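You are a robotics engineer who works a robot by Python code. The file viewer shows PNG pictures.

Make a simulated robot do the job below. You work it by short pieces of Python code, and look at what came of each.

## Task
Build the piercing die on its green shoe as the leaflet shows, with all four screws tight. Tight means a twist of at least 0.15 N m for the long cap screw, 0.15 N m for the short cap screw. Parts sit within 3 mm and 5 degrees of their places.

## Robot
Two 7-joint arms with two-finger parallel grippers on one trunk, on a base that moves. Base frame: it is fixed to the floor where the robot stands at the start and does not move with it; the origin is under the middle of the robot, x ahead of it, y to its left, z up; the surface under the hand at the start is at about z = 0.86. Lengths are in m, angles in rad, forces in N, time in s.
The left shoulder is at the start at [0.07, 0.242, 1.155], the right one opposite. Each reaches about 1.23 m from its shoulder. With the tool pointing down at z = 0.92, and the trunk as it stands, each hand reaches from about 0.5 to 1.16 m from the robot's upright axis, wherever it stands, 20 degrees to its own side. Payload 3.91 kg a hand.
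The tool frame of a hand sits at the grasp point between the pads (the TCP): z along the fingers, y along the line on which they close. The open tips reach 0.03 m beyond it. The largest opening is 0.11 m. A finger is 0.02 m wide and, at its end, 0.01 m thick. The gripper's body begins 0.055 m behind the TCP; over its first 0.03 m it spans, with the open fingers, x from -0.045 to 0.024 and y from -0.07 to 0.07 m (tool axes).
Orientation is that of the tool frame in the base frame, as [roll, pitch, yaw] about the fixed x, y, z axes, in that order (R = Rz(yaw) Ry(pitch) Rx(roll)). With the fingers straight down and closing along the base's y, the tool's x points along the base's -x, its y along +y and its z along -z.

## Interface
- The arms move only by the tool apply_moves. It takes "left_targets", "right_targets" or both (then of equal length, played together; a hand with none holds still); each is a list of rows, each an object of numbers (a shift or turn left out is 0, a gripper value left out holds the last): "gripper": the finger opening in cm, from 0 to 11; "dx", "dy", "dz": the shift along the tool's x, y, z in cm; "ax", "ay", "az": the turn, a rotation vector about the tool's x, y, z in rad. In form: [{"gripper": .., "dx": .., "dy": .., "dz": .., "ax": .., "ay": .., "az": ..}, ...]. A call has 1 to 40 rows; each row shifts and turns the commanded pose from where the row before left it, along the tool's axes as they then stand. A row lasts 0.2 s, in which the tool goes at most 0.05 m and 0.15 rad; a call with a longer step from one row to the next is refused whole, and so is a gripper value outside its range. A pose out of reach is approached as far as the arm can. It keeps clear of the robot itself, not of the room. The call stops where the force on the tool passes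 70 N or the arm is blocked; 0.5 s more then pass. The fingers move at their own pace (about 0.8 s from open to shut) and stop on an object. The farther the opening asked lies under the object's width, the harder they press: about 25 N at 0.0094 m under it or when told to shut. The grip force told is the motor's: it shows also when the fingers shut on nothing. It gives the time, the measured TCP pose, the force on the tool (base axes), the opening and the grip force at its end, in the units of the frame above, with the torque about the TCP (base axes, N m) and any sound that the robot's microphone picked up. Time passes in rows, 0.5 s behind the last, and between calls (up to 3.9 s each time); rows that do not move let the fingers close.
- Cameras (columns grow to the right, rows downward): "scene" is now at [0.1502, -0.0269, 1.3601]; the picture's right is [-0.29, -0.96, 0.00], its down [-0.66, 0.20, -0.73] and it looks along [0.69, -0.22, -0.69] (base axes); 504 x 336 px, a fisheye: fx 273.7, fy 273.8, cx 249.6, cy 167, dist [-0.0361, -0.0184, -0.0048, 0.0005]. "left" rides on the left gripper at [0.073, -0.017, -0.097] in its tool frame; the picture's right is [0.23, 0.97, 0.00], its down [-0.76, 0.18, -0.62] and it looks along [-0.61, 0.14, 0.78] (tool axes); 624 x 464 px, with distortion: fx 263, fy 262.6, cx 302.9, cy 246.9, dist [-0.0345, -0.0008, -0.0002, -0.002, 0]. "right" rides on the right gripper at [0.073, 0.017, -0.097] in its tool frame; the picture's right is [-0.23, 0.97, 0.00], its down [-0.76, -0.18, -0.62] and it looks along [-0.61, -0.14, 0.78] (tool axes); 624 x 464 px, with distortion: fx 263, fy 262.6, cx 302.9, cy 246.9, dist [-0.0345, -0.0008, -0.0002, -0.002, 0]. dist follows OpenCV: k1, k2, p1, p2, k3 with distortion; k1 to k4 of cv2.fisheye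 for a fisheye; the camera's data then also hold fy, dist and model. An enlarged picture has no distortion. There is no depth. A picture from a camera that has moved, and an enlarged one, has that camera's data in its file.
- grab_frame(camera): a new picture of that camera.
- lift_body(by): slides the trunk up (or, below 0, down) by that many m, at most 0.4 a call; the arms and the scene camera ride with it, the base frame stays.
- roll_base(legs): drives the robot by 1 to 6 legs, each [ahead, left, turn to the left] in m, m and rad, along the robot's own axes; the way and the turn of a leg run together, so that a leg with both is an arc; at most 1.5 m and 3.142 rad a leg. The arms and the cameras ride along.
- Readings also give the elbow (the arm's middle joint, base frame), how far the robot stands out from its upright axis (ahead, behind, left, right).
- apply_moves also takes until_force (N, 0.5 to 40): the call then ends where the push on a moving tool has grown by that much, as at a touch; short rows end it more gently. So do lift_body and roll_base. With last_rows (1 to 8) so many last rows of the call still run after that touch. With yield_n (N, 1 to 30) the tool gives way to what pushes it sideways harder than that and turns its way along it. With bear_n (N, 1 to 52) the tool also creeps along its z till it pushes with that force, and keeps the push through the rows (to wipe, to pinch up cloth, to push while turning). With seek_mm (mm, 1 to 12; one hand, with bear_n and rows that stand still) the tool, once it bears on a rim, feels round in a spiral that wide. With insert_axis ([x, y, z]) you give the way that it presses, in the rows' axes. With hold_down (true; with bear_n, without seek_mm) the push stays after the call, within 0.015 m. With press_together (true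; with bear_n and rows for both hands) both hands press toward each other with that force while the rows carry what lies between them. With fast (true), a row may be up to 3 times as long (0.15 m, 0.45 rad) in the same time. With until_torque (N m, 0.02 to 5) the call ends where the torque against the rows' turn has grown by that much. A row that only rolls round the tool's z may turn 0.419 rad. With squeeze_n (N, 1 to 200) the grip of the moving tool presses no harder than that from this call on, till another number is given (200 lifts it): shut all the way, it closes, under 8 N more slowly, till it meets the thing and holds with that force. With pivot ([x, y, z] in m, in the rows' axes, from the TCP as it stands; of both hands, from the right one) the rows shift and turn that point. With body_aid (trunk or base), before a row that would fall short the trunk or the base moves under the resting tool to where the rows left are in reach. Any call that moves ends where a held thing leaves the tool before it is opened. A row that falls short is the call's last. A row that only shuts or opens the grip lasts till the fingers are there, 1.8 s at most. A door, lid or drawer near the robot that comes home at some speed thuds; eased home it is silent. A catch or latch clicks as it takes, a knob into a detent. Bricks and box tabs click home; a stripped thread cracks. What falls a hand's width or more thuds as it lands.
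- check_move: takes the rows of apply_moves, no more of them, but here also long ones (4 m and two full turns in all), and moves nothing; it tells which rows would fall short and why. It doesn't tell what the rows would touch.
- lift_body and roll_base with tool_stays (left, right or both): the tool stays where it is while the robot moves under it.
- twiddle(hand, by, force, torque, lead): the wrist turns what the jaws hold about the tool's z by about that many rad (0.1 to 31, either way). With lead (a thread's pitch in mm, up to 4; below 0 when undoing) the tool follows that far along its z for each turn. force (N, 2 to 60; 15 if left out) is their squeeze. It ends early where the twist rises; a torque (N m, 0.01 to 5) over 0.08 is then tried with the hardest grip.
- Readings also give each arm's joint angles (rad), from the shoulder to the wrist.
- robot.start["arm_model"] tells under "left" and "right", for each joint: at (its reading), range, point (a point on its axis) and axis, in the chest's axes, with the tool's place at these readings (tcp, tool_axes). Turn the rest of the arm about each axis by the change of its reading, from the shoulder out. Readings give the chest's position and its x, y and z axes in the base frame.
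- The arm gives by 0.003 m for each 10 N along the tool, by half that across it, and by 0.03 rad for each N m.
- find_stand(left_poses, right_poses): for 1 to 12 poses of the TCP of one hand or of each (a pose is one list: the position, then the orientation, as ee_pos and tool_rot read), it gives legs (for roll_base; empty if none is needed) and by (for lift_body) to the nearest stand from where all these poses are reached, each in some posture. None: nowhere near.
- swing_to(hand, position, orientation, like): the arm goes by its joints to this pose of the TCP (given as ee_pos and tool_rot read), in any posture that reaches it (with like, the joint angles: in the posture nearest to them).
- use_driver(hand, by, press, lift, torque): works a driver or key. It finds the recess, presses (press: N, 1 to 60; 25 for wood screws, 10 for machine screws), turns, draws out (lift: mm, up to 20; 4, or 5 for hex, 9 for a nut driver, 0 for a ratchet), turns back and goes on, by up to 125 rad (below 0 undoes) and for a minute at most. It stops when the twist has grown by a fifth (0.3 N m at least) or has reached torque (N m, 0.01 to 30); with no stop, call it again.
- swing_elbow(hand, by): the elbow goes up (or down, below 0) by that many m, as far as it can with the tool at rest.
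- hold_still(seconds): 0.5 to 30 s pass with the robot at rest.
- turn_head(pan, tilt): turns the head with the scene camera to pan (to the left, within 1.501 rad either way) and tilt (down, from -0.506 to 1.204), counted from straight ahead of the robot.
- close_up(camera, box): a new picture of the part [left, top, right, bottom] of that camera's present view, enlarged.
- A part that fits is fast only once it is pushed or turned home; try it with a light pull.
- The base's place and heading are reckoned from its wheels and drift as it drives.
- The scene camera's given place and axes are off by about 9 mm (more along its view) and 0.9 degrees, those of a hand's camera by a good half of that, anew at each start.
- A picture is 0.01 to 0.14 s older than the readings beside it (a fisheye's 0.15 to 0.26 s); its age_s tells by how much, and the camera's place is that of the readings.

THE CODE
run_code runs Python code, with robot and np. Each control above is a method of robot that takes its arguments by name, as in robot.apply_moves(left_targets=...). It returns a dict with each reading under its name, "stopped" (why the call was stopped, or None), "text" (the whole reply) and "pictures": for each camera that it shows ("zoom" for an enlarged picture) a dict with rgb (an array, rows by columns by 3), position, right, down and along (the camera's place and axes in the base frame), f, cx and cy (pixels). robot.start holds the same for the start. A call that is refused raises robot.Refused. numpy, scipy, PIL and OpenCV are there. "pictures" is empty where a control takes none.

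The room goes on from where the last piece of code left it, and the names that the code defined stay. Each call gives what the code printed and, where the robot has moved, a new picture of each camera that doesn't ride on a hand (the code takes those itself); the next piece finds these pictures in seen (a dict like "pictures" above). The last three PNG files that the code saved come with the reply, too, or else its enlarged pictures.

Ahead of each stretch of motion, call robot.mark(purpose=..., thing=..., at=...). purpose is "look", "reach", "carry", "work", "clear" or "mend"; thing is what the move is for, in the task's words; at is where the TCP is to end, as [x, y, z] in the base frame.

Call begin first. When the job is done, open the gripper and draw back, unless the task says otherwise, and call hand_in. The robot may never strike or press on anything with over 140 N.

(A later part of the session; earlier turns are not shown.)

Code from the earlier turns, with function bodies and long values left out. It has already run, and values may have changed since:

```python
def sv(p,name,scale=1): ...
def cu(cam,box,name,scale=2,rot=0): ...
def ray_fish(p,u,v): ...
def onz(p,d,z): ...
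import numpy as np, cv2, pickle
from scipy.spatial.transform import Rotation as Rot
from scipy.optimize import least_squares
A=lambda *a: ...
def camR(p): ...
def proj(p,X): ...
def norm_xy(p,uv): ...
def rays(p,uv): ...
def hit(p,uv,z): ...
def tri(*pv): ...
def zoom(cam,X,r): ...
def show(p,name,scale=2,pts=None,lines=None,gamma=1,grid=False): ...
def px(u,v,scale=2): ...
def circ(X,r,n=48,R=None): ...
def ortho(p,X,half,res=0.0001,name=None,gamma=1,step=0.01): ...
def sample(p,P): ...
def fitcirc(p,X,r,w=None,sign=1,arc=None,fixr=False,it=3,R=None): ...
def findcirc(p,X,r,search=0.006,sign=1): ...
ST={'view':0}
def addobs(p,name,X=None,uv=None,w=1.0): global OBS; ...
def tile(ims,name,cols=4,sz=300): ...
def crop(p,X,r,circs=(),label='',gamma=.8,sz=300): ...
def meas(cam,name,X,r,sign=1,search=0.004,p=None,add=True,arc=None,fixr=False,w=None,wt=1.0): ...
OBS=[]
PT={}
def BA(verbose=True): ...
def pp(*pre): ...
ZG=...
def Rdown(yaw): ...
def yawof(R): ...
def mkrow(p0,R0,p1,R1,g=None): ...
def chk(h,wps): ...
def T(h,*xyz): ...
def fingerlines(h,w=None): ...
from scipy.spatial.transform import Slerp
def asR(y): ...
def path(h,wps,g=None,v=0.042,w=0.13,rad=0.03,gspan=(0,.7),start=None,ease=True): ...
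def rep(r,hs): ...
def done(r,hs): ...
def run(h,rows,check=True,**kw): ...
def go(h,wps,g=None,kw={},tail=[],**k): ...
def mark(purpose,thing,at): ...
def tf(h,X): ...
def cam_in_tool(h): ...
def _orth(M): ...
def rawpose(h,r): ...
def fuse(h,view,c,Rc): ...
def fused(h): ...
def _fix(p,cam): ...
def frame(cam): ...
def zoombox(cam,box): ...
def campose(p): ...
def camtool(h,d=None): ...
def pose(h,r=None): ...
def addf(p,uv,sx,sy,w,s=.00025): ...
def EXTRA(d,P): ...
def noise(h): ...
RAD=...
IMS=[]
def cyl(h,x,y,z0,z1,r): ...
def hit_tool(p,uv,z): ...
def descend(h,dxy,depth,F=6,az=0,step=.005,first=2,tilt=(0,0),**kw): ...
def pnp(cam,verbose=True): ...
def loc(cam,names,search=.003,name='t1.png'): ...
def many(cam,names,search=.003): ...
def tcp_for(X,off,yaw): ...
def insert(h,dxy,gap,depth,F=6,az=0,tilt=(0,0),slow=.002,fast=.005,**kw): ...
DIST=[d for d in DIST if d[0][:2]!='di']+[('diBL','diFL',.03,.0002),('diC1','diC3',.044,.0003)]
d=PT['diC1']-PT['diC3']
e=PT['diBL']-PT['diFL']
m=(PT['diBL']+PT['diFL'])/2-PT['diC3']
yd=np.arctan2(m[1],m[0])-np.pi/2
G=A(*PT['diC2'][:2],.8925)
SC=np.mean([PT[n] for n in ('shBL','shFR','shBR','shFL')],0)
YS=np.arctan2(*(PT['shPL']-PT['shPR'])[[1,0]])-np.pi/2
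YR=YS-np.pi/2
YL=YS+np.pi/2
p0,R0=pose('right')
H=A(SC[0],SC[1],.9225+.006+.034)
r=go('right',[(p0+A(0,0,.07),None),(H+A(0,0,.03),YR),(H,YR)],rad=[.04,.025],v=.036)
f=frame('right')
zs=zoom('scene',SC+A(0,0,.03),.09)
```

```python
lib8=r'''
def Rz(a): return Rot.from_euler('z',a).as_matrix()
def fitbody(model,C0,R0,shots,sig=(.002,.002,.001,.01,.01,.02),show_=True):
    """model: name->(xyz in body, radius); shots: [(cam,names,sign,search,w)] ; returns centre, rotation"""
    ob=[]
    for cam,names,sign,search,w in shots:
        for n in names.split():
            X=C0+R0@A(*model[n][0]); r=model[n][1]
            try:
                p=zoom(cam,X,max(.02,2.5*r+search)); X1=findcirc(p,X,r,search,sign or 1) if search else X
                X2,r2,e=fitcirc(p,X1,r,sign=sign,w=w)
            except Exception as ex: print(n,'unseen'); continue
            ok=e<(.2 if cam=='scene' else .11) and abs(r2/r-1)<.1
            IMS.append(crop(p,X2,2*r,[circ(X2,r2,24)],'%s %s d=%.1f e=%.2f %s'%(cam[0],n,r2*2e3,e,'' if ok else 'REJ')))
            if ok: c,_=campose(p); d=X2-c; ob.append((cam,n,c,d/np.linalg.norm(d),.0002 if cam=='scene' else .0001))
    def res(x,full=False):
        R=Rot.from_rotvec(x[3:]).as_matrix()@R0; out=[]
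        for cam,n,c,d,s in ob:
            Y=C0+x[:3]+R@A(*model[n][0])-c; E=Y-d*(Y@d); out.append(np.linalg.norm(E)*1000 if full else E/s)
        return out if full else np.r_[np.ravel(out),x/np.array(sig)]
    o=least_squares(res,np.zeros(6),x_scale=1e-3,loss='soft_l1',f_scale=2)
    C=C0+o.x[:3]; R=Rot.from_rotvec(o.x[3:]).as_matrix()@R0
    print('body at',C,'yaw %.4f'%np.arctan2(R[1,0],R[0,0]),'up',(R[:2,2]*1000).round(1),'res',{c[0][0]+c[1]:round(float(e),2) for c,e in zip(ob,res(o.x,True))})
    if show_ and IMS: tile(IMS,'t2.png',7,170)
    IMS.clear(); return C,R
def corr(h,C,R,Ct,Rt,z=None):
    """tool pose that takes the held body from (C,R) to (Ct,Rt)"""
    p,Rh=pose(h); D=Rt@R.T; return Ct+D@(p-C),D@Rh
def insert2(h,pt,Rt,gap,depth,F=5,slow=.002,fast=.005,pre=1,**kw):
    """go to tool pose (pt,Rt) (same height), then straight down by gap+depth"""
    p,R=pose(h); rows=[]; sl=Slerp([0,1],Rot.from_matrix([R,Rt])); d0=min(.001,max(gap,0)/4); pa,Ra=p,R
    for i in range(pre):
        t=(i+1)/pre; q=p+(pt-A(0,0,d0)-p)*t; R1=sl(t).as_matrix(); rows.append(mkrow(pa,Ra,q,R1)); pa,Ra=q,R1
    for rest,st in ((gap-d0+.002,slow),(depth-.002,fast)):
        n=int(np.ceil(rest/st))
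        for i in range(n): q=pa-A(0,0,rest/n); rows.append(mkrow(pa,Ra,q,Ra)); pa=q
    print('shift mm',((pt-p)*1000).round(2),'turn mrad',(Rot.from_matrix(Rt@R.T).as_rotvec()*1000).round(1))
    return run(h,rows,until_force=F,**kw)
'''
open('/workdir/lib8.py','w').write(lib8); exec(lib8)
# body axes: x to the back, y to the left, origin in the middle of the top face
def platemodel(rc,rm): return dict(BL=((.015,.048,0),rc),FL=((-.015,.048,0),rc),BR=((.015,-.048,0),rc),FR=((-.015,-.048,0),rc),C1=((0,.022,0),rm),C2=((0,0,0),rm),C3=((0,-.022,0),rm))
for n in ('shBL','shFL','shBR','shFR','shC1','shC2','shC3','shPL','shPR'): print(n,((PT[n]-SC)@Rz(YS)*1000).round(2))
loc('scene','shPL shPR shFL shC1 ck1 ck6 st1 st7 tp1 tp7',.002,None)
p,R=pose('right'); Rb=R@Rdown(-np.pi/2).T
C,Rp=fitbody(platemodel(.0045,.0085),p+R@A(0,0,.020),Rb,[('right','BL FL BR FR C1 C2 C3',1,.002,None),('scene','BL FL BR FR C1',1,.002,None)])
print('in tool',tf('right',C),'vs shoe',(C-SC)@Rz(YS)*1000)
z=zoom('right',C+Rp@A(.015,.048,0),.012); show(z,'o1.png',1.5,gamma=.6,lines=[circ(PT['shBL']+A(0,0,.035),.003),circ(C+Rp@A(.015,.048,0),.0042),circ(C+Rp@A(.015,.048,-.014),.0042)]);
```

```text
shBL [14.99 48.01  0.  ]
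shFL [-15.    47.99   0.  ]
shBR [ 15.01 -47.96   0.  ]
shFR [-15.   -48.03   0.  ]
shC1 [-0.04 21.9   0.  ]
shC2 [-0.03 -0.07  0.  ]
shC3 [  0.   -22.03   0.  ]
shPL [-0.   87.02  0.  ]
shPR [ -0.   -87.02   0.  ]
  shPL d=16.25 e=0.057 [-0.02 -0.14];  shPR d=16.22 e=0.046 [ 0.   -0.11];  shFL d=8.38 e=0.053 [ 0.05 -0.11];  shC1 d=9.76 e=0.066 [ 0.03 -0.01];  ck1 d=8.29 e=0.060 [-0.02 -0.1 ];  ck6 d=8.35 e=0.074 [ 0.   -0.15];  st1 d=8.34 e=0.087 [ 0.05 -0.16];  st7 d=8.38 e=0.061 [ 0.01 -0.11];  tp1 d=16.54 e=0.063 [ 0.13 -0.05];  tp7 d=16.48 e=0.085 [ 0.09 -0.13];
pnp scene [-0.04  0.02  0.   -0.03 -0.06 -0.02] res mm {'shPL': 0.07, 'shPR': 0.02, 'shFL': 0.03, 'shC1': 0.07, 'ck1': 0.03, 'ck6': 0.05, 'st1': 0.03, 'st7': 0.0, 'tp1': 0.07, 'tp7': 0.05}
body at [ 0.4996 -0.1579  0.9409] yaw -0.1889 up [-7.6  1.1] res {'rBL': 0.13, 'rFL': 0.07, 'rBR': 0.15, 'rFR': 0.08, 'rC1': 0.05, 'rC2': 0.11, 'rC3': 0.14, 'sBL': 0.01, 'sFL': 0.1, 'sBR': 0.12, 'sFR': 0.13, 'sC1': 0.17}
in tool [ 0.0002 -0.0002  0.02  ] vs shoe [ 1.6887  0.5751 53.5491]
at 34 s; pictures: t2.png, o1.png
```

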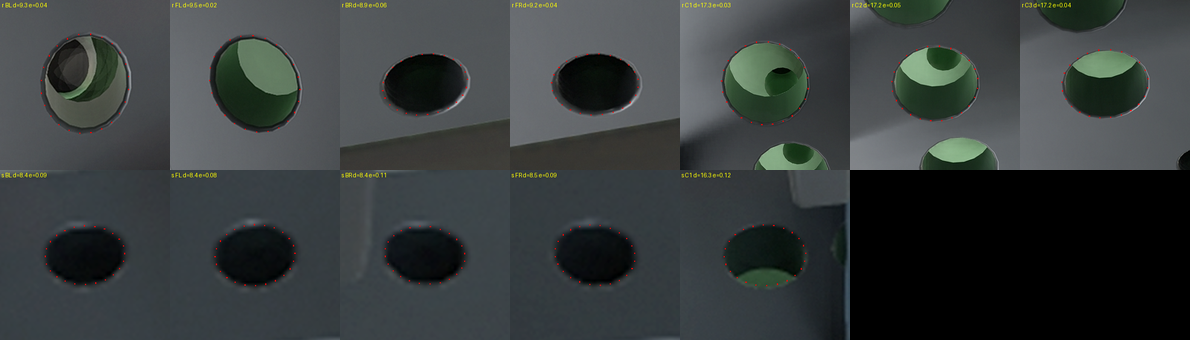

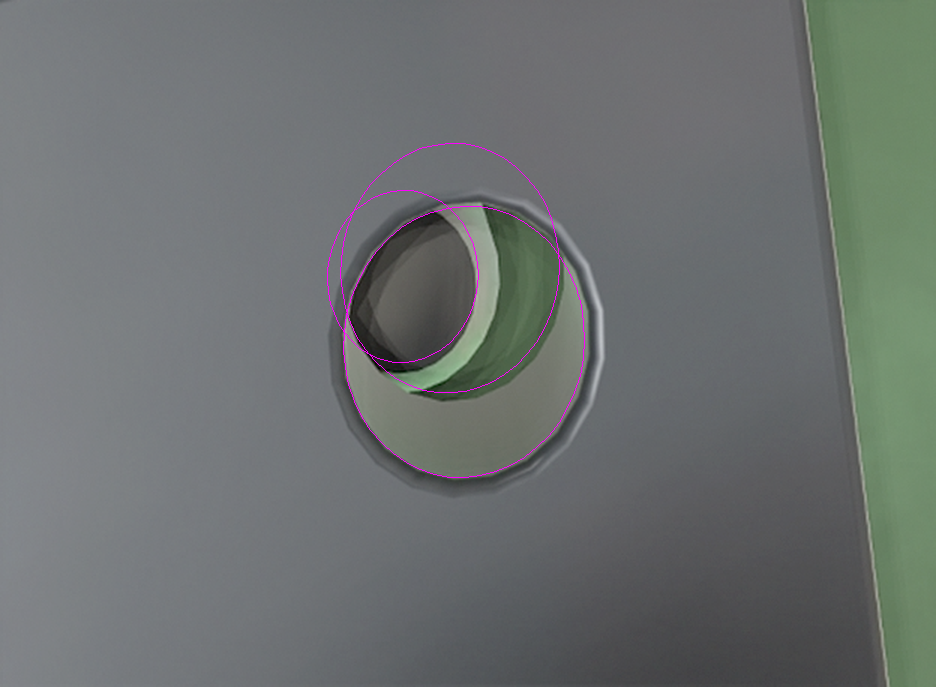

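```python
pt,Rt=corr('right',C,Rp,A(SC[0],SC[1],C[2]),Rz(YS))
mark('carry','die plate',A(SC[0],SC[1],SC[2]+.034))
r=insert2('right',pt,Rt,.0045,.039,F=7)
loc('right','shPL ck6 ck7',name=None); noise('right')
print('plate bottom above shoe',pose('right')[0][2]-.034-SC[2])
zs=zoom('scene',SC+A(0,0,.02),.08); show(zs,'o2.png',1.6,gamma=.7);
```

```text
shift mm [-1.61 -0.27 -0.  ] turn mrad [1.1 7.6 0.6]
R p=[ 0.497  -0.1596  0.9208] yaw=-1.7606 lean=(-0.0008,-0.0009) F=[1.7, 1.1, -5.8] M=[-0.02, -0.05, 0.03] w=0.0559 gf=25.4 q=[ 1.28  0.92 -1.36  2.44 -1.71  1.69  0.11]
  t=37.1 stopped=stopped in row 12 (right hand): the force on the tool changed by as much as was asked; the commanded pose now lies on the row's line, as far along as the tool got {"right joints allow a turn about the tool's z of": [2.967, -2.967], 'stopped in row 12 (right hand)': "the force on the tool changed by as much as was asked; the commanded pose now lies on the row's line, as far along as the tool got"}
  shPL d=16.35 e=0.028 [-0.65 -0.59];  ck6 d=8.54 e=0.028 [-0.75 -0.47];  ck7 REJ d=7.68 e=0.306 [2.43 0.69];
pnp right [ 0.3  -0.46 -0.51  0.75  0.42  0.24] res mm {'shPL': 0.01, 'ck6': 0.01}
  noise vs best: reading [-0.4 -0.8 -0.6] [-1.4  0.2 -0.9] picture [-0.9 -0.3  0.4] [0.4 1.3 0.8] best lean [-0.6  0.6] yaw -1.7597
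plate bottom above shoe 6.507768932018099e-05
at 37 s; pictures: scene, o2.png
```

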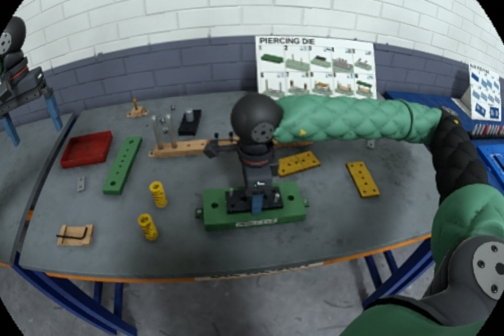

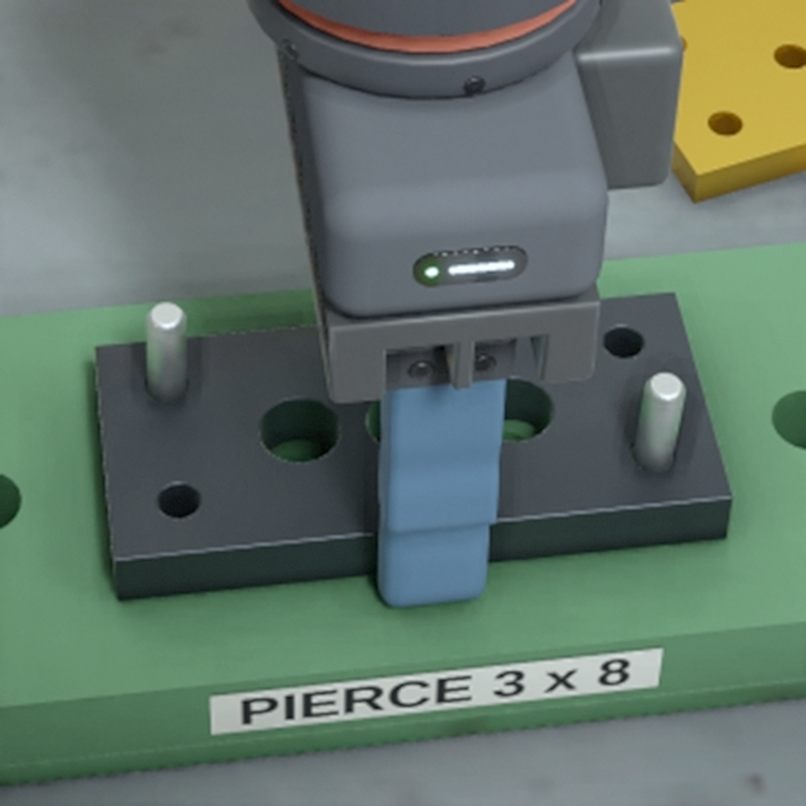

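```python
def run2(L,R_,check=True,**kw):
    n=max(len(L),len(R_)); L=L+[{'dz':0.}]*(n-len(L)); R_=R_+[{'dz':0.}]*(n-len(R_))
    for h,rows in(('left',L),('right',R_)):
        for r_ in rows:
            if 'gripper' in r_: ST['g'+h]=r_['gripper']
    if check:
        c=robot.check_move(left_targets=L[:40],right_targets=R_[:40])
        if 'every row is in reach' not in c['text']: raise RuntimeError(c['text'])
    while len(L)>40:
        r=done(robot.apply_moves(left_targets=L[:40],right_targets=R_[:40],**kw),['left','right']); L,R_=L[40:],R_[40:]
        if r['stopped']: return r
    return done(robot.apply_moves(left_targets=L,right_targets=R_,**kw),['left','right'])
loc('scene','shPL shPR ck1 ck6 st1 st7 tp1 tp7 sL1',.002,None)
zs=zoom('scene',A(.93,0,.872),.06); show(zs,'o1.png',2,pts=[PT['bu1'],A(.9231,.0161,.873),A(.9965,-.0261,.873)],gamma=.8)
SR=(PT['sR1']+PT['sR2'])/2; d=PT['sR2']-PT['sR1']; ysr=np.arctan2(d[1],d[0])-np.pi/2; print(SR,ysr)
p0=pose('right')[0]; HR=A(SR[0],SR[1],.925)
Rr=[{'gripper':7.5}]+path('right',[(p0+A(0,0,.06),None),(HR+A(-.01,.02,.05),ysr),(HR,ysr)],rad=[.025,.03])
HL=A(PT['bu1'][0],PT['bu1'][1],.925)
Ll=path('left',[(HL+A(0,0.015,.16),YL),(HL,YL)],g=3.2,rad=.05)
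print(len(Ll),len(Rr))
mark('reach','bushing',HL-A(0,0,.028))
r=run2(Ll,Rr)
f=frame('left'); show(f,'o2.png',2,pts=[PT[n] for n in ('bu1','kh1','tp7','tp6','po1','po2')],gamma=.8);
```

```text
shPL d=16.22 e=0.040 [-0.02 -0.09];  shPR d=16.23 e=0.047 [ 0.03 -0.04];  ck1 d=8.30 e=0.091 [ 0.06 -0.11];  ck6 REJ d=8.41 e=0.341 [3.16 0.41];  st1 d=8.33 e=0.090 [ 0.09 -0.13];  st7 d=8.36 e=0.059 [ 0.05 -0.09];  tp1 d=16.54 e=0.068 [0.15 0.08];  tp7 d=16.48 e=0.096 [0.1  0.04];  sL1 d=8.66 e=0.108 [0.12 0.12];
pnp scene [-0.01  0.02  0.03 -0.03 -0.    0.  ] res mm {'shPL': 0.08, 'shPR': 0.01, 'ck1': 0.04, 'st1': 0.05, 'st7': 0.02, 'tp1': 0.08, 'tp7': 0.04, 'sL1': 0.09}
[ 0.6192 -0.6015  0.8663] -2.2612785326228804
16 16
L p=[0.8697 0.0094 0.9279] yaw=1.3866 lean=(0.0049,0.0011) F=[-1.1, -0.3, 0.0] M=[0.02, 0.0, 0.03] w=0.0315 gf=0.0 q=[ 1.5   0.42 -1.52  1.47 -1.65  1.57 -0.71]
R p=[ 0.6179 -0.6016  0.9247] yaw=-2.2626 lean=(-0.0069,0.0005) F=[-0.5, 0.6, -0.2] M=[-0.03, -0.01, -0.04] w=0.0749 gf=0.0 q=[ 1.19  1.5  -1.24  1.95 -1.62  1.53 -0.44]
  t=41.4 stopped=None {"left joints allow a turn about the tool's z of": [2.269, -3.665], "right joints allow a turn about the tool's z of": [3.316, -2.443]}
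at 41 s; pictures: scene, o1.png, o2.png
```

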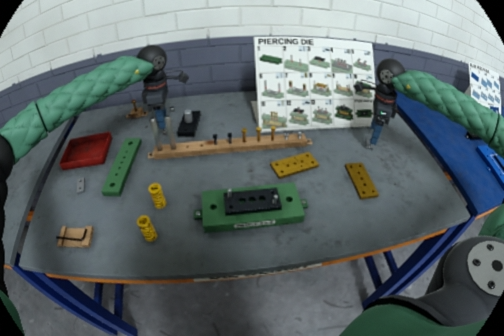

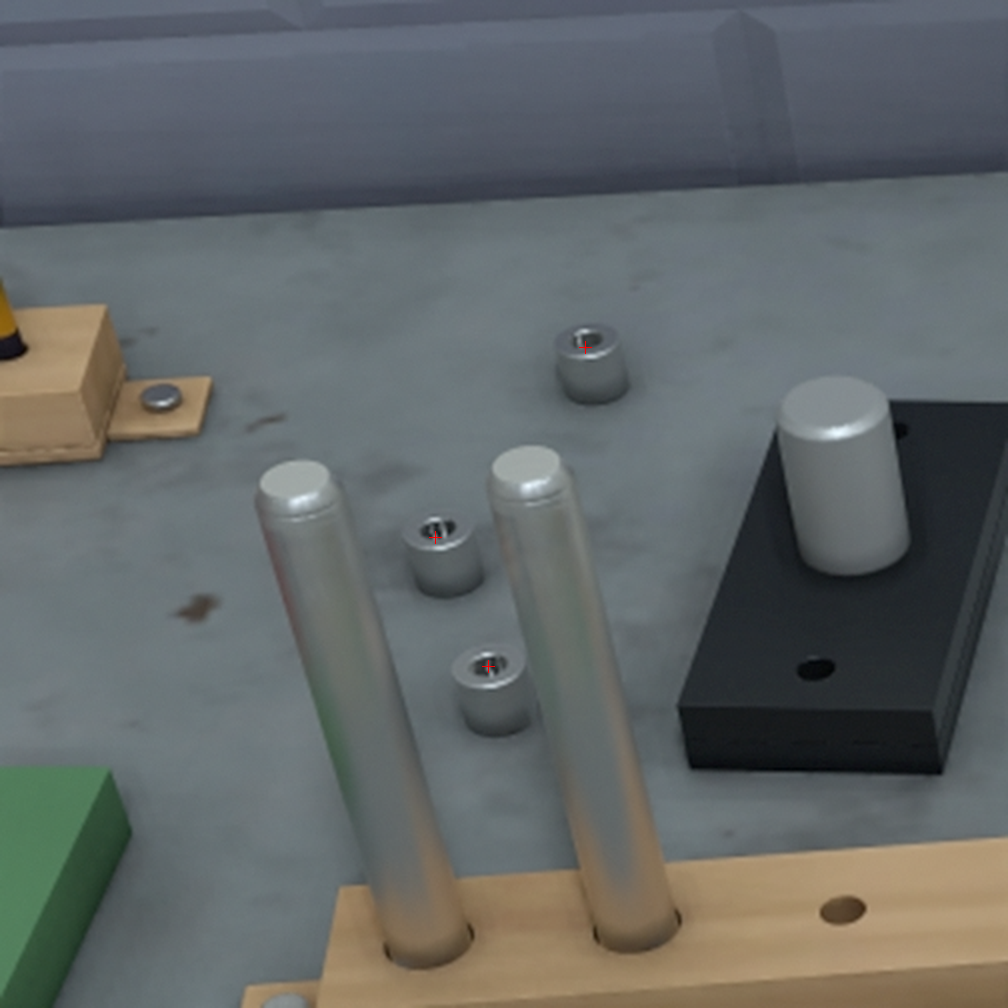

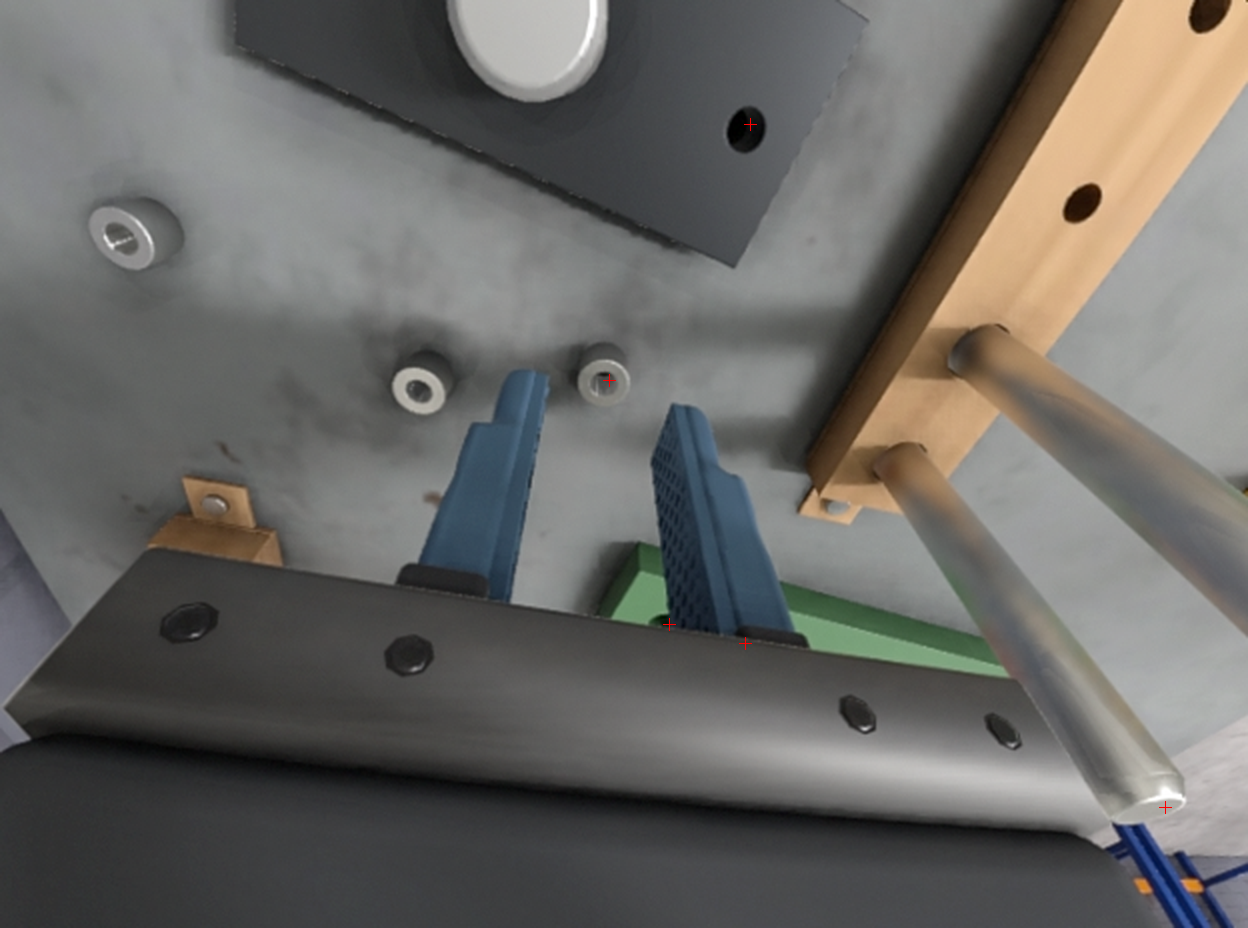

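```python
for n,(u,v) in dict(bu1=(490,665),bu2=(438,529),bu3=(589,339)).items():
    if n not in PT: PT[n]=hit(zs,px(u,v),PT['bu1'][2])
    addobs(zs,n,uv=px(u,v),w=.4)
for n,(u,v) in dict(bu1=(603,383),bu2=(419,390),bu3=(120,238)).items():
    meas('left',n,hit(f,px(u,v),PT['bu1'][2]),.0078,sign=0,search=0,w=.0012)
meas('left','kh1',PT['kh1'],.0046,search=.003)
for n in('dw1','dw2'):
    X=meas('left','rk'+n[2],A(*PT[n][:2],.879),.0046,search=.003)
    meas('scene','rk'+n[2],X,.0046,search=.002)
ZG['rk']=lambda n:n[:2]=='rk'
many('right','sR1 sR2')
many('scene','shPL shPR ck1 ck6 st1 st7 tp1 tp7 sL1',.002)
tile(IMS,'t1.png',7,170); IMS.clear()
za=zoombox('left',[245,165,360,240]); show(za,'o1.png',2,lines=fingerlines('left'),gamma=.7)
fr=frame('right'); show(fr,'o2.png',1.5);
```

```text
left   bu1      [0.8701 0.0107 0.8728] d=15.94 e=0.027 vs PT [1.63 1.25 0.  ]
left   bu2      [0.9283 0.0166 0.8728] d=15.98 e=0.024 vs PT [1.6  1.27 0.  ]
left   bu3      [ 1.0021 -0.0258  0.8728] d=16.02 e=0.032 vs PT [1.74 1.66 0.  ]
left   kh1      [ 0.8408 -0.0578  0.8767] d=9.41 e=0.037 vs PT [0.77 1.31 0.  ]
left   rk1      [ 0.7538 -0.0499  0.879 ] d=9.36 e=0.017 vs PT 
scene  rk1      [ 0.7525 -0.0508  0.879 ] d=9.25 e=0.089 vs PT [-1.39 -0.98  0.  ]
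left   rk2      [ 0.7461 -0.09    0.879 ] d=9.41 e=0.018 vs PT 
scene  rk2      [ 0.7447 -0.0912  0.879 ] d=9.22 e=0.085 vs PT [-1.37 -1.22  0.  ]
  sR1 REJ d=9.24 e=0.050 [-0.95  0.75];  sR2 REJ d=9.20 e=0.047 [-0.88  0.69];
  shPL d=16.23 e=0.039 [ 0.02 -0.  ];  shPR d=16.25 e=0.047 [ 0.07 -0.02];  ck1 d=8.33 e=0.070 [0.03 0.02];  ck6 d=8.33 e=0.061 [ 0.15 -0.06];  st1 d=8.22 e=0.104 [ 0.07 -0.01];  st7 d=8.44 e=0.071 [ 0.07 -0.03];  tp1 d=16.58 e=0.086 [0.11 0.09];  tp7 d=16.53 e=0.102 [0.11 0.13];  sL1 REJ d=8.57 e=0.149 [0.06 0.13];
at 41 s; pictures: t1.png, o1.png, o2.png
```

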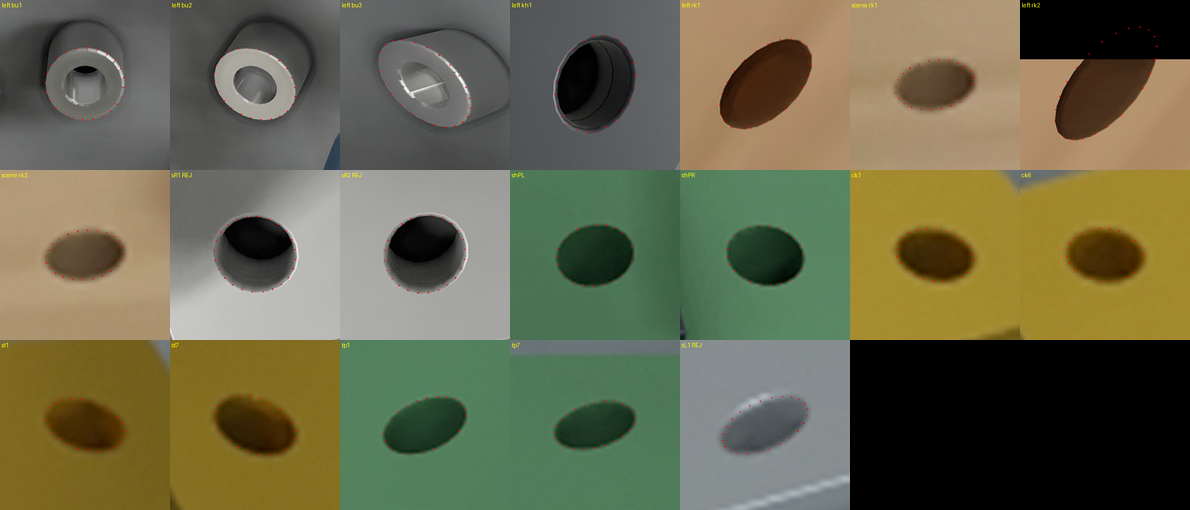

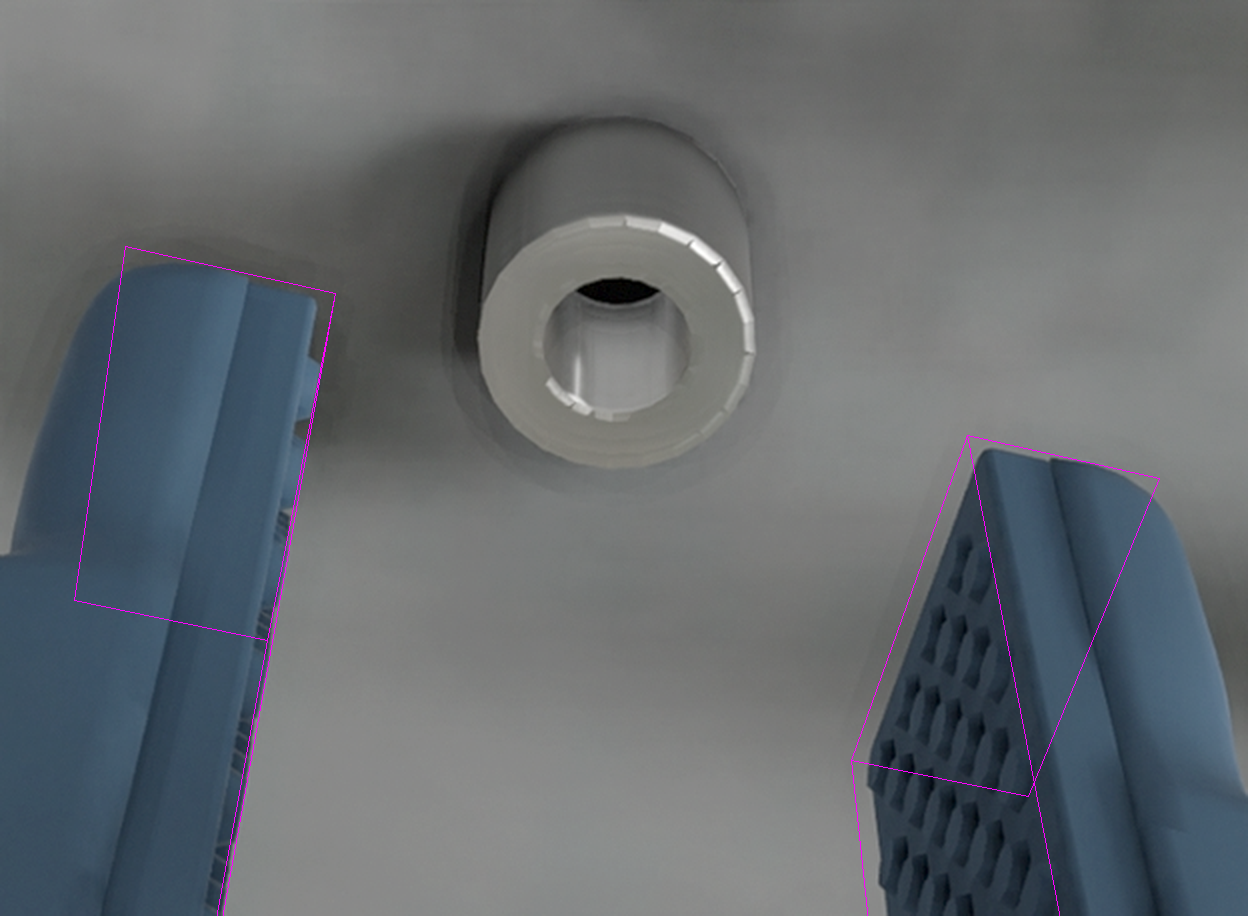

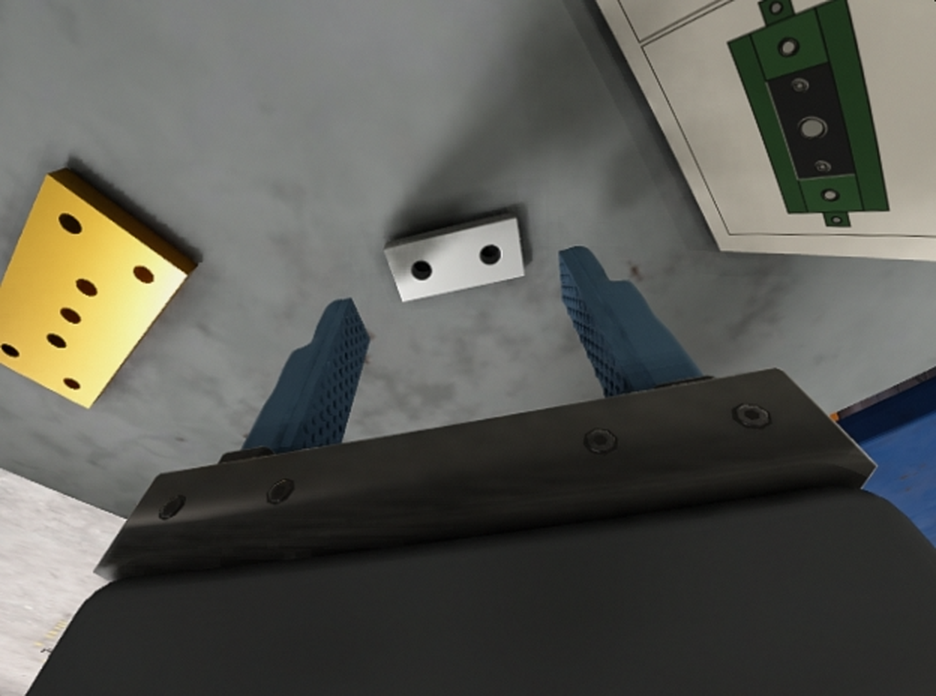

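```python
addf(za,px(317,299),1,-1,.0315); addf(za,px(985,448),1,1,.0315)
for n in('sR1','sR2'): meas('right',n,PT[n],.0046,search=.002,wt=.7)
many('right','st1 st2 st3 st4 st6'); IMS.clear()
BA(); pp('bu','rk','kh','sR','tb','shC2','st1'); noise('left')
print('bushing in tool',tf('left',PT['bu1']))
G=PT['bu1']+A(0,0,.030-.0065)
mark('reach','bushing',G)
r=go('left',[(G+A(0,0,.015),YL),(G,YL)],v=.02,tail=[{'gripper':0}])
def heldring(h,z0,r0=.008,w=.0015,arc=None,x0=0):
    p,R=pose(h); X=p+R@A(x0,0,z0); Rb=R@Rdown(0).T
    z=zoom(h,X,.02); X2,r2,e=fitcirc(z,X,r0,w=w,sign=0,arc=arc,R=Rb)
    IMS.append(crop(z,X2,2*r0,[circ(X2,r2,24,R=Rb)],'held',sz=450)); t=tf(h,X2); print('held ring in tool',(t*1000).round(2),'d=%.2f e=%.3f'%(r2*2e3,e)); return t,r2
loc('left','',name=None)
RAD.update(rk1=.00465,rk2=.00465,kh1=.0046)
loc('left','rk1 kh1',name=None)
for n in('bu2','bu3'): meas('left',n,PT[n],.0079,sign=0,search=0,w=.0015)
pnp('left'); print('was',tf('left',PT['bu1']))
heldring('left',tf('left',PT['bu1'])[2]); tile(IMS,'t1.png',3,400); IMS.clear()
```

```text
right  sR1      [ 0.6067 -0.5912  0.8663] d=9.24 e=0.051 vs PT [-0.94  0.74  0.  ]
right  sR2      [ 0.6299 -0.6104  0.8663] d=9.20 e=0.046 vs PT [-0.88  0.69  0.  ]
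  st1 d=8.53 e=0.012 [-0.36  0.75];  st2 d=8.53 e=0.018 [-0.37  0.75];  st3 d=8.93 e=0.011 [-0.4   0.81];  st4 d=8.94 e=0.018 [-0.43  0.84];  st6 d=8.52 e=0.014 [-0.39  1.04];
scene mm [  1.22   3.   -14.41] mrad [-11.8   20.86  10.29] sd [0.62 0.67 0.45 0.9  0.77 0.54]
left mm [-0.23 -0.56  2.4 ] mrad [ 0.44  6.44 -9.5 ] sd [0.27 0.29 0.32 1.82 1.47 1.24]
right mm [-1.19  4.64 -0.71] mrad [-8.08  1.6   9.44] sd [0.18 0.24 0.43 1.07 0.8  0.87]
cost 107.4 n 218 rms mm 0.135 worst [('scene', 0, 'hL2', np.float64(0.93)), ('left', 0, 'hL1', np.float64(0.7)), ('scene', 0, 'po1', np.float64(0.65)), ('scene', 0, 'hL1', np.float64(0.46)), ('scene', 13, 'bu3', np.float64(0.46))]
bu1     [0.8693 0.0099 0.8726] [0.36 0.37 0.68]
bu2     [0.9276 0.0158 0.8726] [0.53 0.4  0.68]
bu3     [ 1.0015 -0.0267  0.8726] [0.83 0.38 0.68]
kh1     [ 0.8402 -0.0587  0.8771] [0.31 0.26 0.58]
rk1     [ 0.7529 -0.0508  0.8788] [0.39 0.26 0.45]
rk2     [ 0.7452 -0.091   0.8788] [0.44 0.28 0.45]
sR1     [ 0.6075 -0.5914  0.8668] [0.35 0.4  0.51]
sR2     [ 0.6306 -0.6105  0.8668] [0.37 0.43 0.51]
shC2    [ 0.4979 -0.1581  0.8875] [0.22 0.25 0.46]
st1     [ 0.5353 -0.4952  0.8691] [0.32 0.35 0.46]
tb1     [0.9321 0.0727 0.8586] [1.12 0.95 1.22]
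  noise vs best: reading [0.1 1.1 0.6] [ 1.5 -1.3  1.7] picture [ 1.3  0.4 -0.6] [ 0.2 -0.5 -1.8] best lean [ 3.6 -0.4] yaw 1.3849
bushing in tool [-0.0014  0.0008  0.0548]
L p=[0.867  0.0117 0.8975] yaw=1.3856 lean=(-0.0089,0.0047) F=[0.5, -0.1, 0.5] M=[-0.03, -0.01, 0.02] w=0.0141 gf=25.0 q=[ 1.47  0.42 -1.54  1.46 -1.67  1.55 -0.71]
  t=43.1 stopped=None {"left joints allow a turn about the tool's z of": [2.269, -3.665]}

no obs
  rk1 d=9.40 e=0.022 [-0.59  0.68];  kh1 d=9.44 e=0.025 [-0.4   0.66];
pnp left [-0.27 -0.56 -0.23  0.62 -0.21 -0.37] res mm {'rk1': 0.0, 'kh1': 0.01}
left   bu2      [0.9274 0.0157 0.8726] d=15.97 e=0.021 vs PT [-0.16 -0.14  0.  ]
left   bu3      [ 1.0013 -0.0267  0.8726] d=15.99 e=0.032 vs PT [-0.17 -0.02  0.  ]
pnp left [-0.27 -0.54 -0.35  0.13 -0.51 -0.52] res mm {'rk1': 0.03, 'kh1': 0.02, 'bu2': 0.05, 'bu3': 0.03}
was [ 0.0007 -0.0018  0.0236]
held ring in tool [ 0.44  0.24 23.64] d=15.36 e=0.093
at 43 s; pictures: scene, t1.png
```

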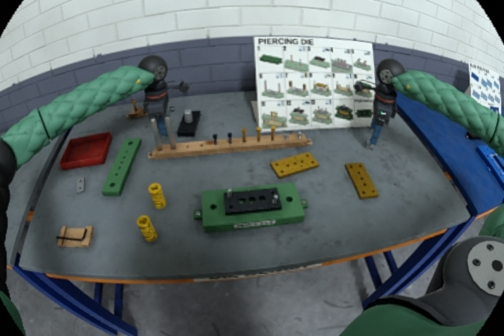

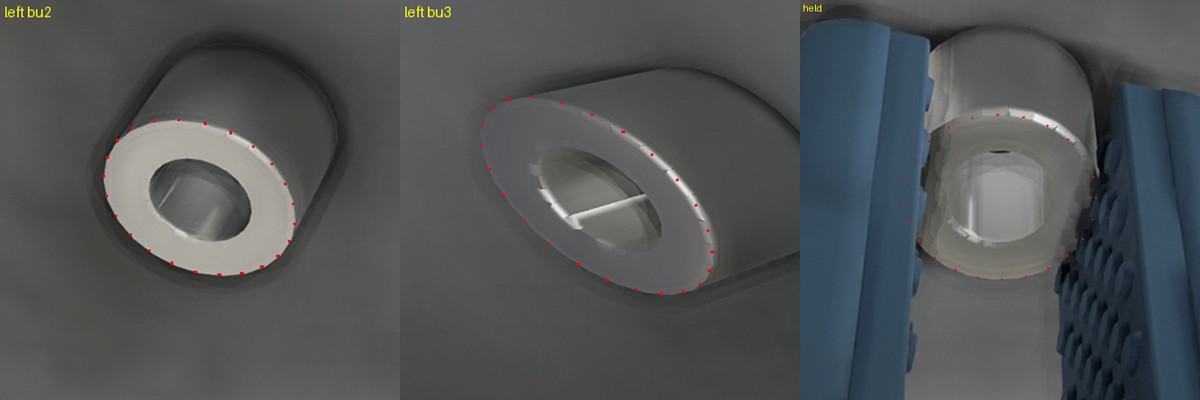

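```python
SC=np.mean([PT[n] for n in ('shBL','shFR','shBR','shFL')],0); YS=np.arctan2(*(PT['shPL']-PT['shPR'])[[1,0]])-np.pi/2; YR=YS-np.pi/2; YL=YS+np.pi/2; print(SC,YS)
def SH(x,y,z=0): return SC+Rz(YS)@A(x,y,z)
loc('scene','shPL shPR ck1 ck6 st1 st7 tp1 tp7',.002,None)
Cd,Rd=fitbody(platemodel(.0042,.0082),SH(0,0,.014),Rz(YS),[('scene','FL BR C1 C2 C3',1,.002,None)],sig=(.0003,.0003,.0003,.0005,.0005,.004))
print((Cd-SC)@Rz(YS)*1000)
for n,(xyz,r_) in platemodel(.0047,.0086).items(): PT['dd'+n]=Cd+Rd@A(*xyz); RAD['dd'+n]=r_
p0=pose('left')[0]; bot=A(.0006,0,.0376)
H=tcp_for(PT['ddC3']+A(0,0,.004),bot,YL)
mark('carry','bushing',H-A(0,0,.01))
r=go('left',[(A(p0[0],p0[1],1.055),None),(A(.68,-.07,1.055),YL),(H+A(0,0,.05),YL),(H,YL)],rad=[.04,.06,.025])
f=frame('left'); show(f,'o1.png',2,pts=[PT[n] for n in PT if n[:2] in('dd',) or n in('shPR','shPL')],gamma=.7)
many('left','shPR shPL ddBR ddFL ddC1 ddC2 ck6 ck7'); tile(IMS,'t1.png',8,150); IMS.clear()
```

```text
[ 0.4979 -0.158   0.8875] -0.18813231900335836
  shPL d=16.22 e=0.043 [-0.04 -0.03];  shPR d=16.24 e=0.052 [-0.04 -0.02];  ck1 d=8.31 e=0.065 [-0.06  0.02];  ck6 d=8.33 e=0.062 [ 0.01 -0.07];  st1 d=8.18 e=0.074 [-0.05  0.01];  st7 d=8.40 e=0.064 [-0.04 -0.05];  tp1 d=16.59 e=0.094 [-0.03  0.04];  tp7 d=16.56 e=0.095 [-0.04  0.03];
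pnp scene [-0.01 -0.01  0.02  0.01 -0.01  0.01] res mm {'shPL': 0.03, 'shPR': 0.01, 'ck1': 0.03, 'ck6': 0.06, 'st1': 0.02, 'st7': 0.04, 'tp1': 0.05, 'tp7': 0.05}
body at [ 0.4975 -0.1585  0.9013] yaw -0.1889 up [ 0. -0.] res {'sFL': 0.04, 'sBR': 0.09, 'sC1': 0.09, 'sC2': 0.03, 'sC3': 0.03}
[-0.3084 -0.5725 13.832 ]
L p=[ 0.4946 -0.1772  0.9434] yaw=1.3866 lean=(0.0025,-0.0005) F=[0.1, 0.2, 0.2] M=[-0.01, -0.02, -0.01] w=0.0141 gf=25.1 q=[ 1.52  0.2  -1.56  2.09 -1.62  1.59  0.14]
  t=47.0 stopped=None {"left joints allow a turn about the tool's z of": [2.967, -2.967]}
  shPR d=16.25 e=0.023 [1.03 1.45];  shPL REJ d=13.51 e=0.395 [-4.08  1.73];  ddBR REJ d=8.76 e=0.061 [1.03 1.37];  ddFL REJ d=8.68 e=0.049 [0.99 0.71];  ddC1 REJ d=14.60 e=0.366 [-0.33  0.99];  ddC2 REJ d=10.98 e=0.551 [3.65 4.05];  ck6 d=8.52 e=0.012 [0.83 1.57];  ck7 d=8.50 e=0.015 [0.81 1.64];
at 47 s; pictures: scene, t2.png, o1.png, t1.png
```

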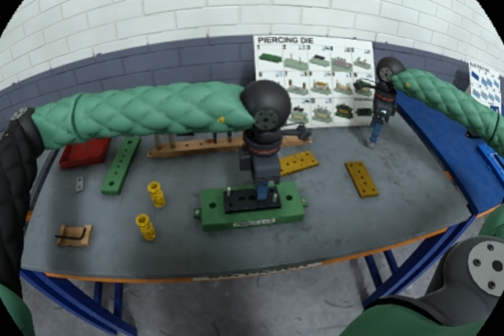

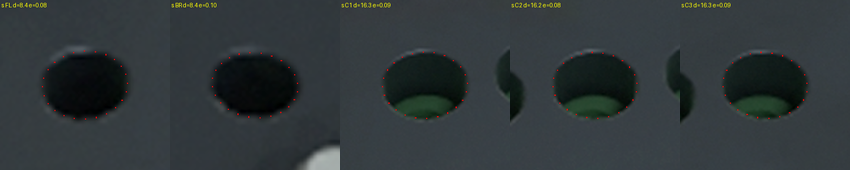

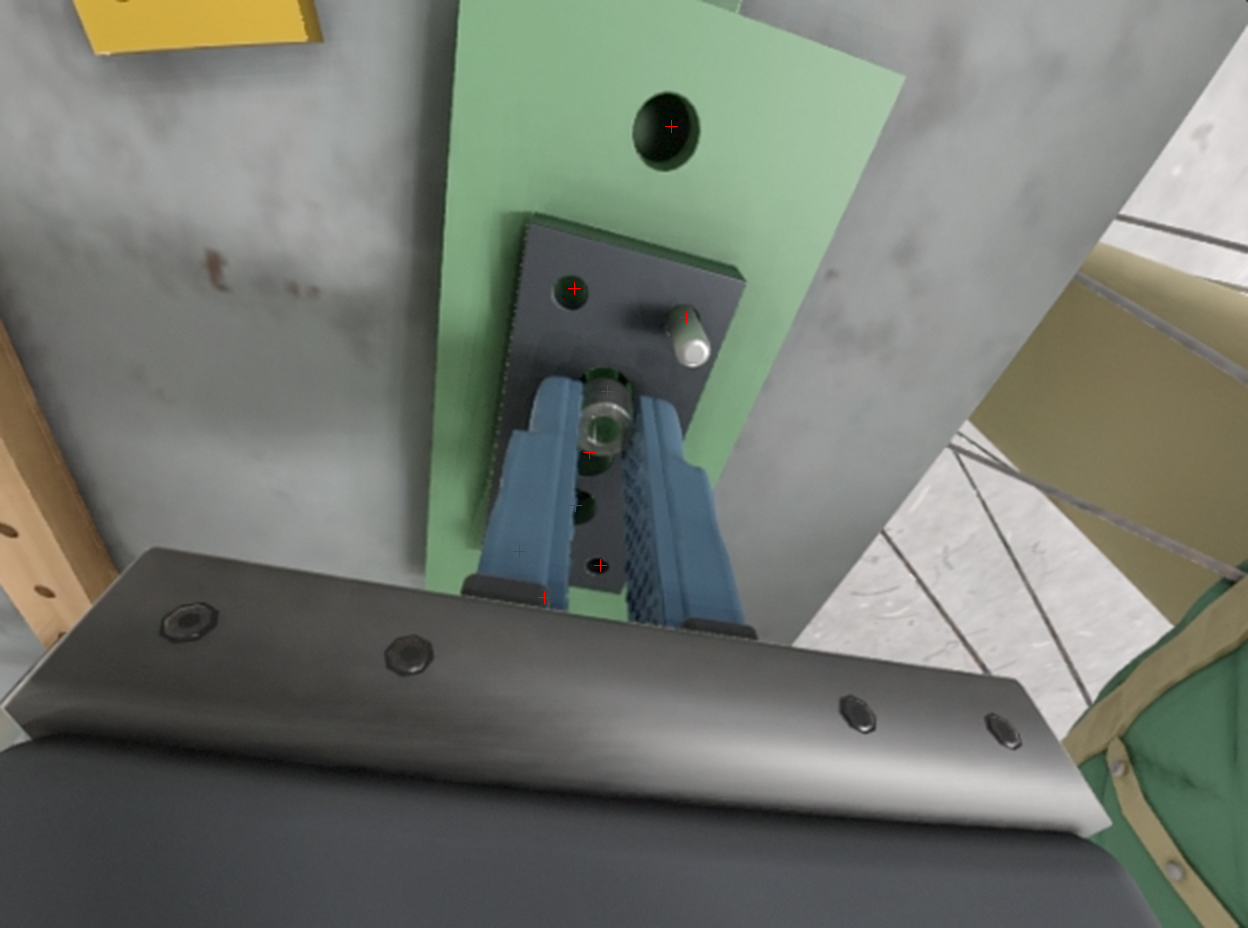

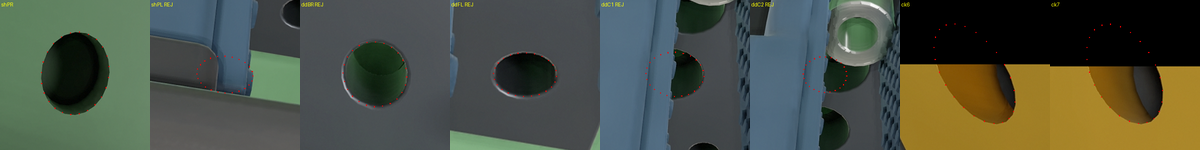

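```python
pnp('left')
for n in('ddBR','ddFL'): X=meas('left',n,PT[n],.0047,search=.002,sign=0,w=.0004,add=False); print((X-SC)@Rz(YS)*1000)
meas('left','ddC3',PT['ddC3'],.0087,search=0,sign=0,w=.0005,add=False,arc=(190,330))
noise('left')
print('hole in tool',tf('left',PT['ddC3']))
t,_=heldring('left',.0236,r0=.0042,w=.001); t,_=heldring('left',.0236)
tile(IMS,'t1.png',5,240); IMS.clear()
za=zoom('left',T('left',0,0,.033),.018); show(za,'o1.png',2,gamma=.6,lines=cyl('left',.0006,0,.0236,.0376,.008)+[circ(PT['ddC3'],.0082)]);
```

```text
pnp left [ 0.88 -0.69 -1.    1.77  0.49  1.05] res mm {'shPR': 0.03, 'ck6': 0.03, 'ck7': 0.06}
left   ddBR     [ 0.5033 -0.2085  0.9013] d=8.82 e=0.070 vs PT [0.11 0.03 0.  ]
[ 14.7513 -48.5356  13.8316]
left   ddFL     [ 0.4919 -0.1092  0.9013] d=8.64 e=0.050 vs PT [ 0.12 -0.68  0.  ]
[-15.0292  46.7903  13.8325]
left   ddC3     [ 0.4934 -0.1803  0.9013] d=16.56 e=0.027 vs PT [ 0.04 -0.17  0.  ]
  noise vs best: reading [1.2 1.1 0.6] [ 2.7 -0.   1.8] picture [ 0.7  1.6 -1.1] [ 1.  -1.9 -0.7] best lean [ 2.5 -3.1] yaw 1.3848
hole in tool [ 0.0017 -0.0002  0.0415]
held ring in tool [ 0.81  0.17 23.6 ] d=8.48 e=0.028
held ring in tool [ 0.8   0.24 23.6 ] d=16.00 e=0.082
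at 47 s; pictures: t1.png, o1.png
```

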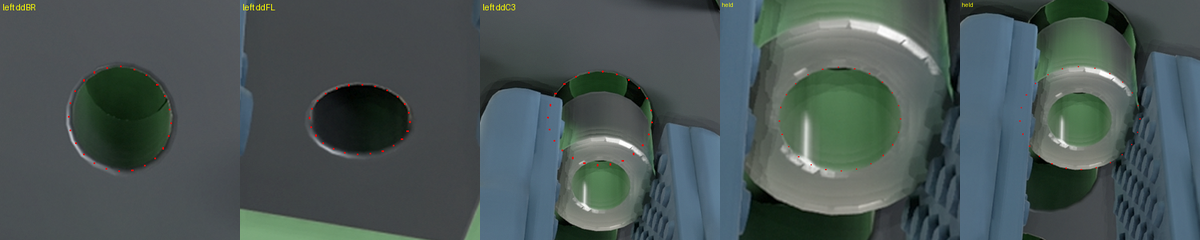

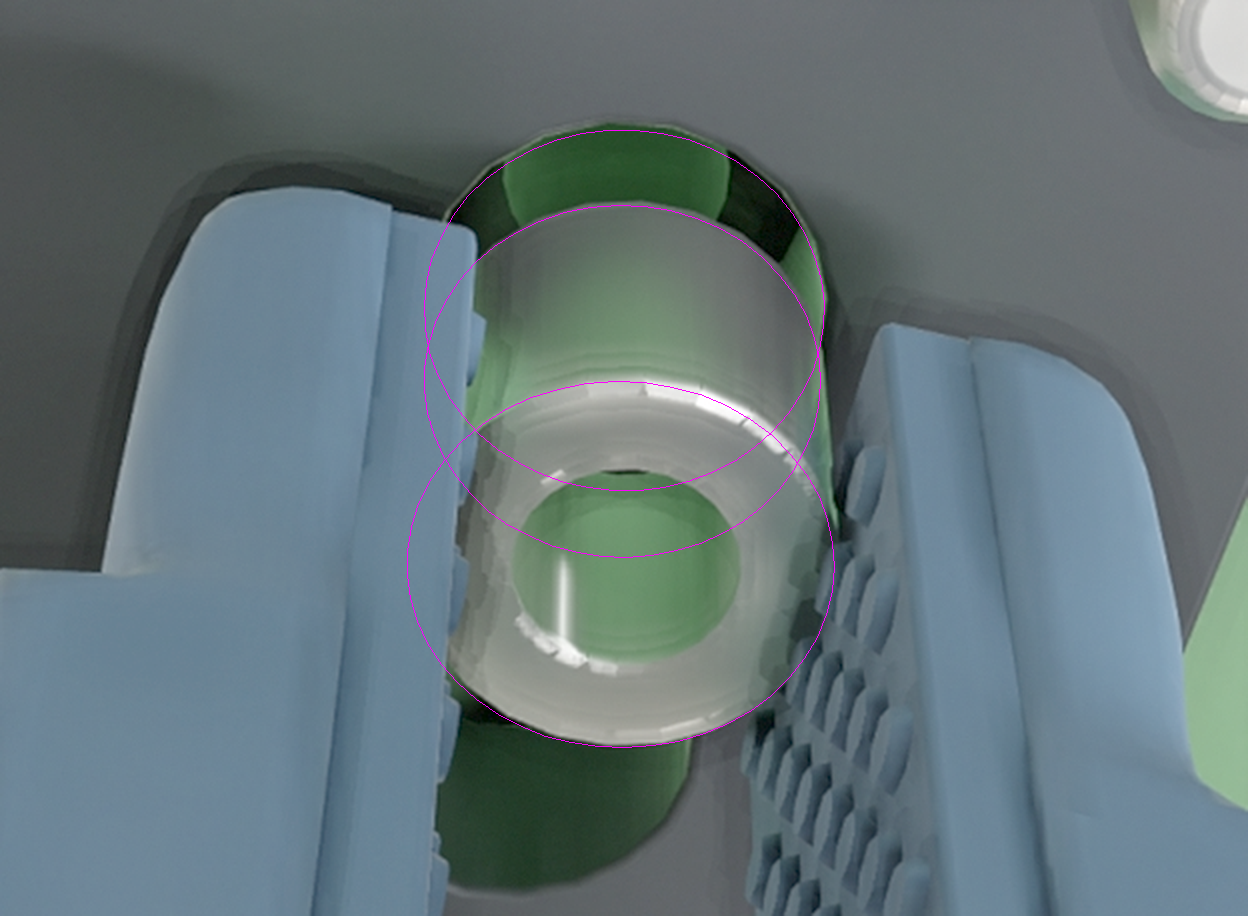

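```python
r=insert('left',(.0010,-.0004),.0039,.0068,F=4,fast=.003)
loc('left','shPR',name=None)
print('hole in tool',tf('left',PT['ddC3']))
za=zoom('left',T('left',0,0,.03),.018); show(za,'o1.png',1.2,gamma=.6,lines=[circ(PT['ddC3'],.0082)]);
```

```text
L p=[ 0.4934 -0.1796  0.939 ] yaw=1.3866 lean=(0.0025,-0.0005) F=[-0.3, 0.2, 0.0] M=[-0.02, -0.01, 0.01] w=0.0141 gf=25.0 q=[ 1.52  0.2  -1.58  2.09 -1.64  1.58  0.13]
  t=48.4 stopped=stopped in row 5 (left hand): the force on the tool changed by as much as was asked; the commanded pose now lies on the row's line, as far along as the tool got {"left joints allow a turn about the tool's z of": [2.967, -2.967], 'stopped in row 5 (left hand)': "the force on the tool changed by as much as was asked; the commanded pose now lies on the row's line, as far along as the tool got"}
  shPR d=16.29 e=0.023 [0.71 0.4 ];
pnp left [ 0.6  -0.21 -0.22  0.39  0.67  0.41] res mm {'shPR': 0.01}
hole in tool [0.0007 0.0002 0.0364]
at 48 s; pictures: scene, o1.png
```

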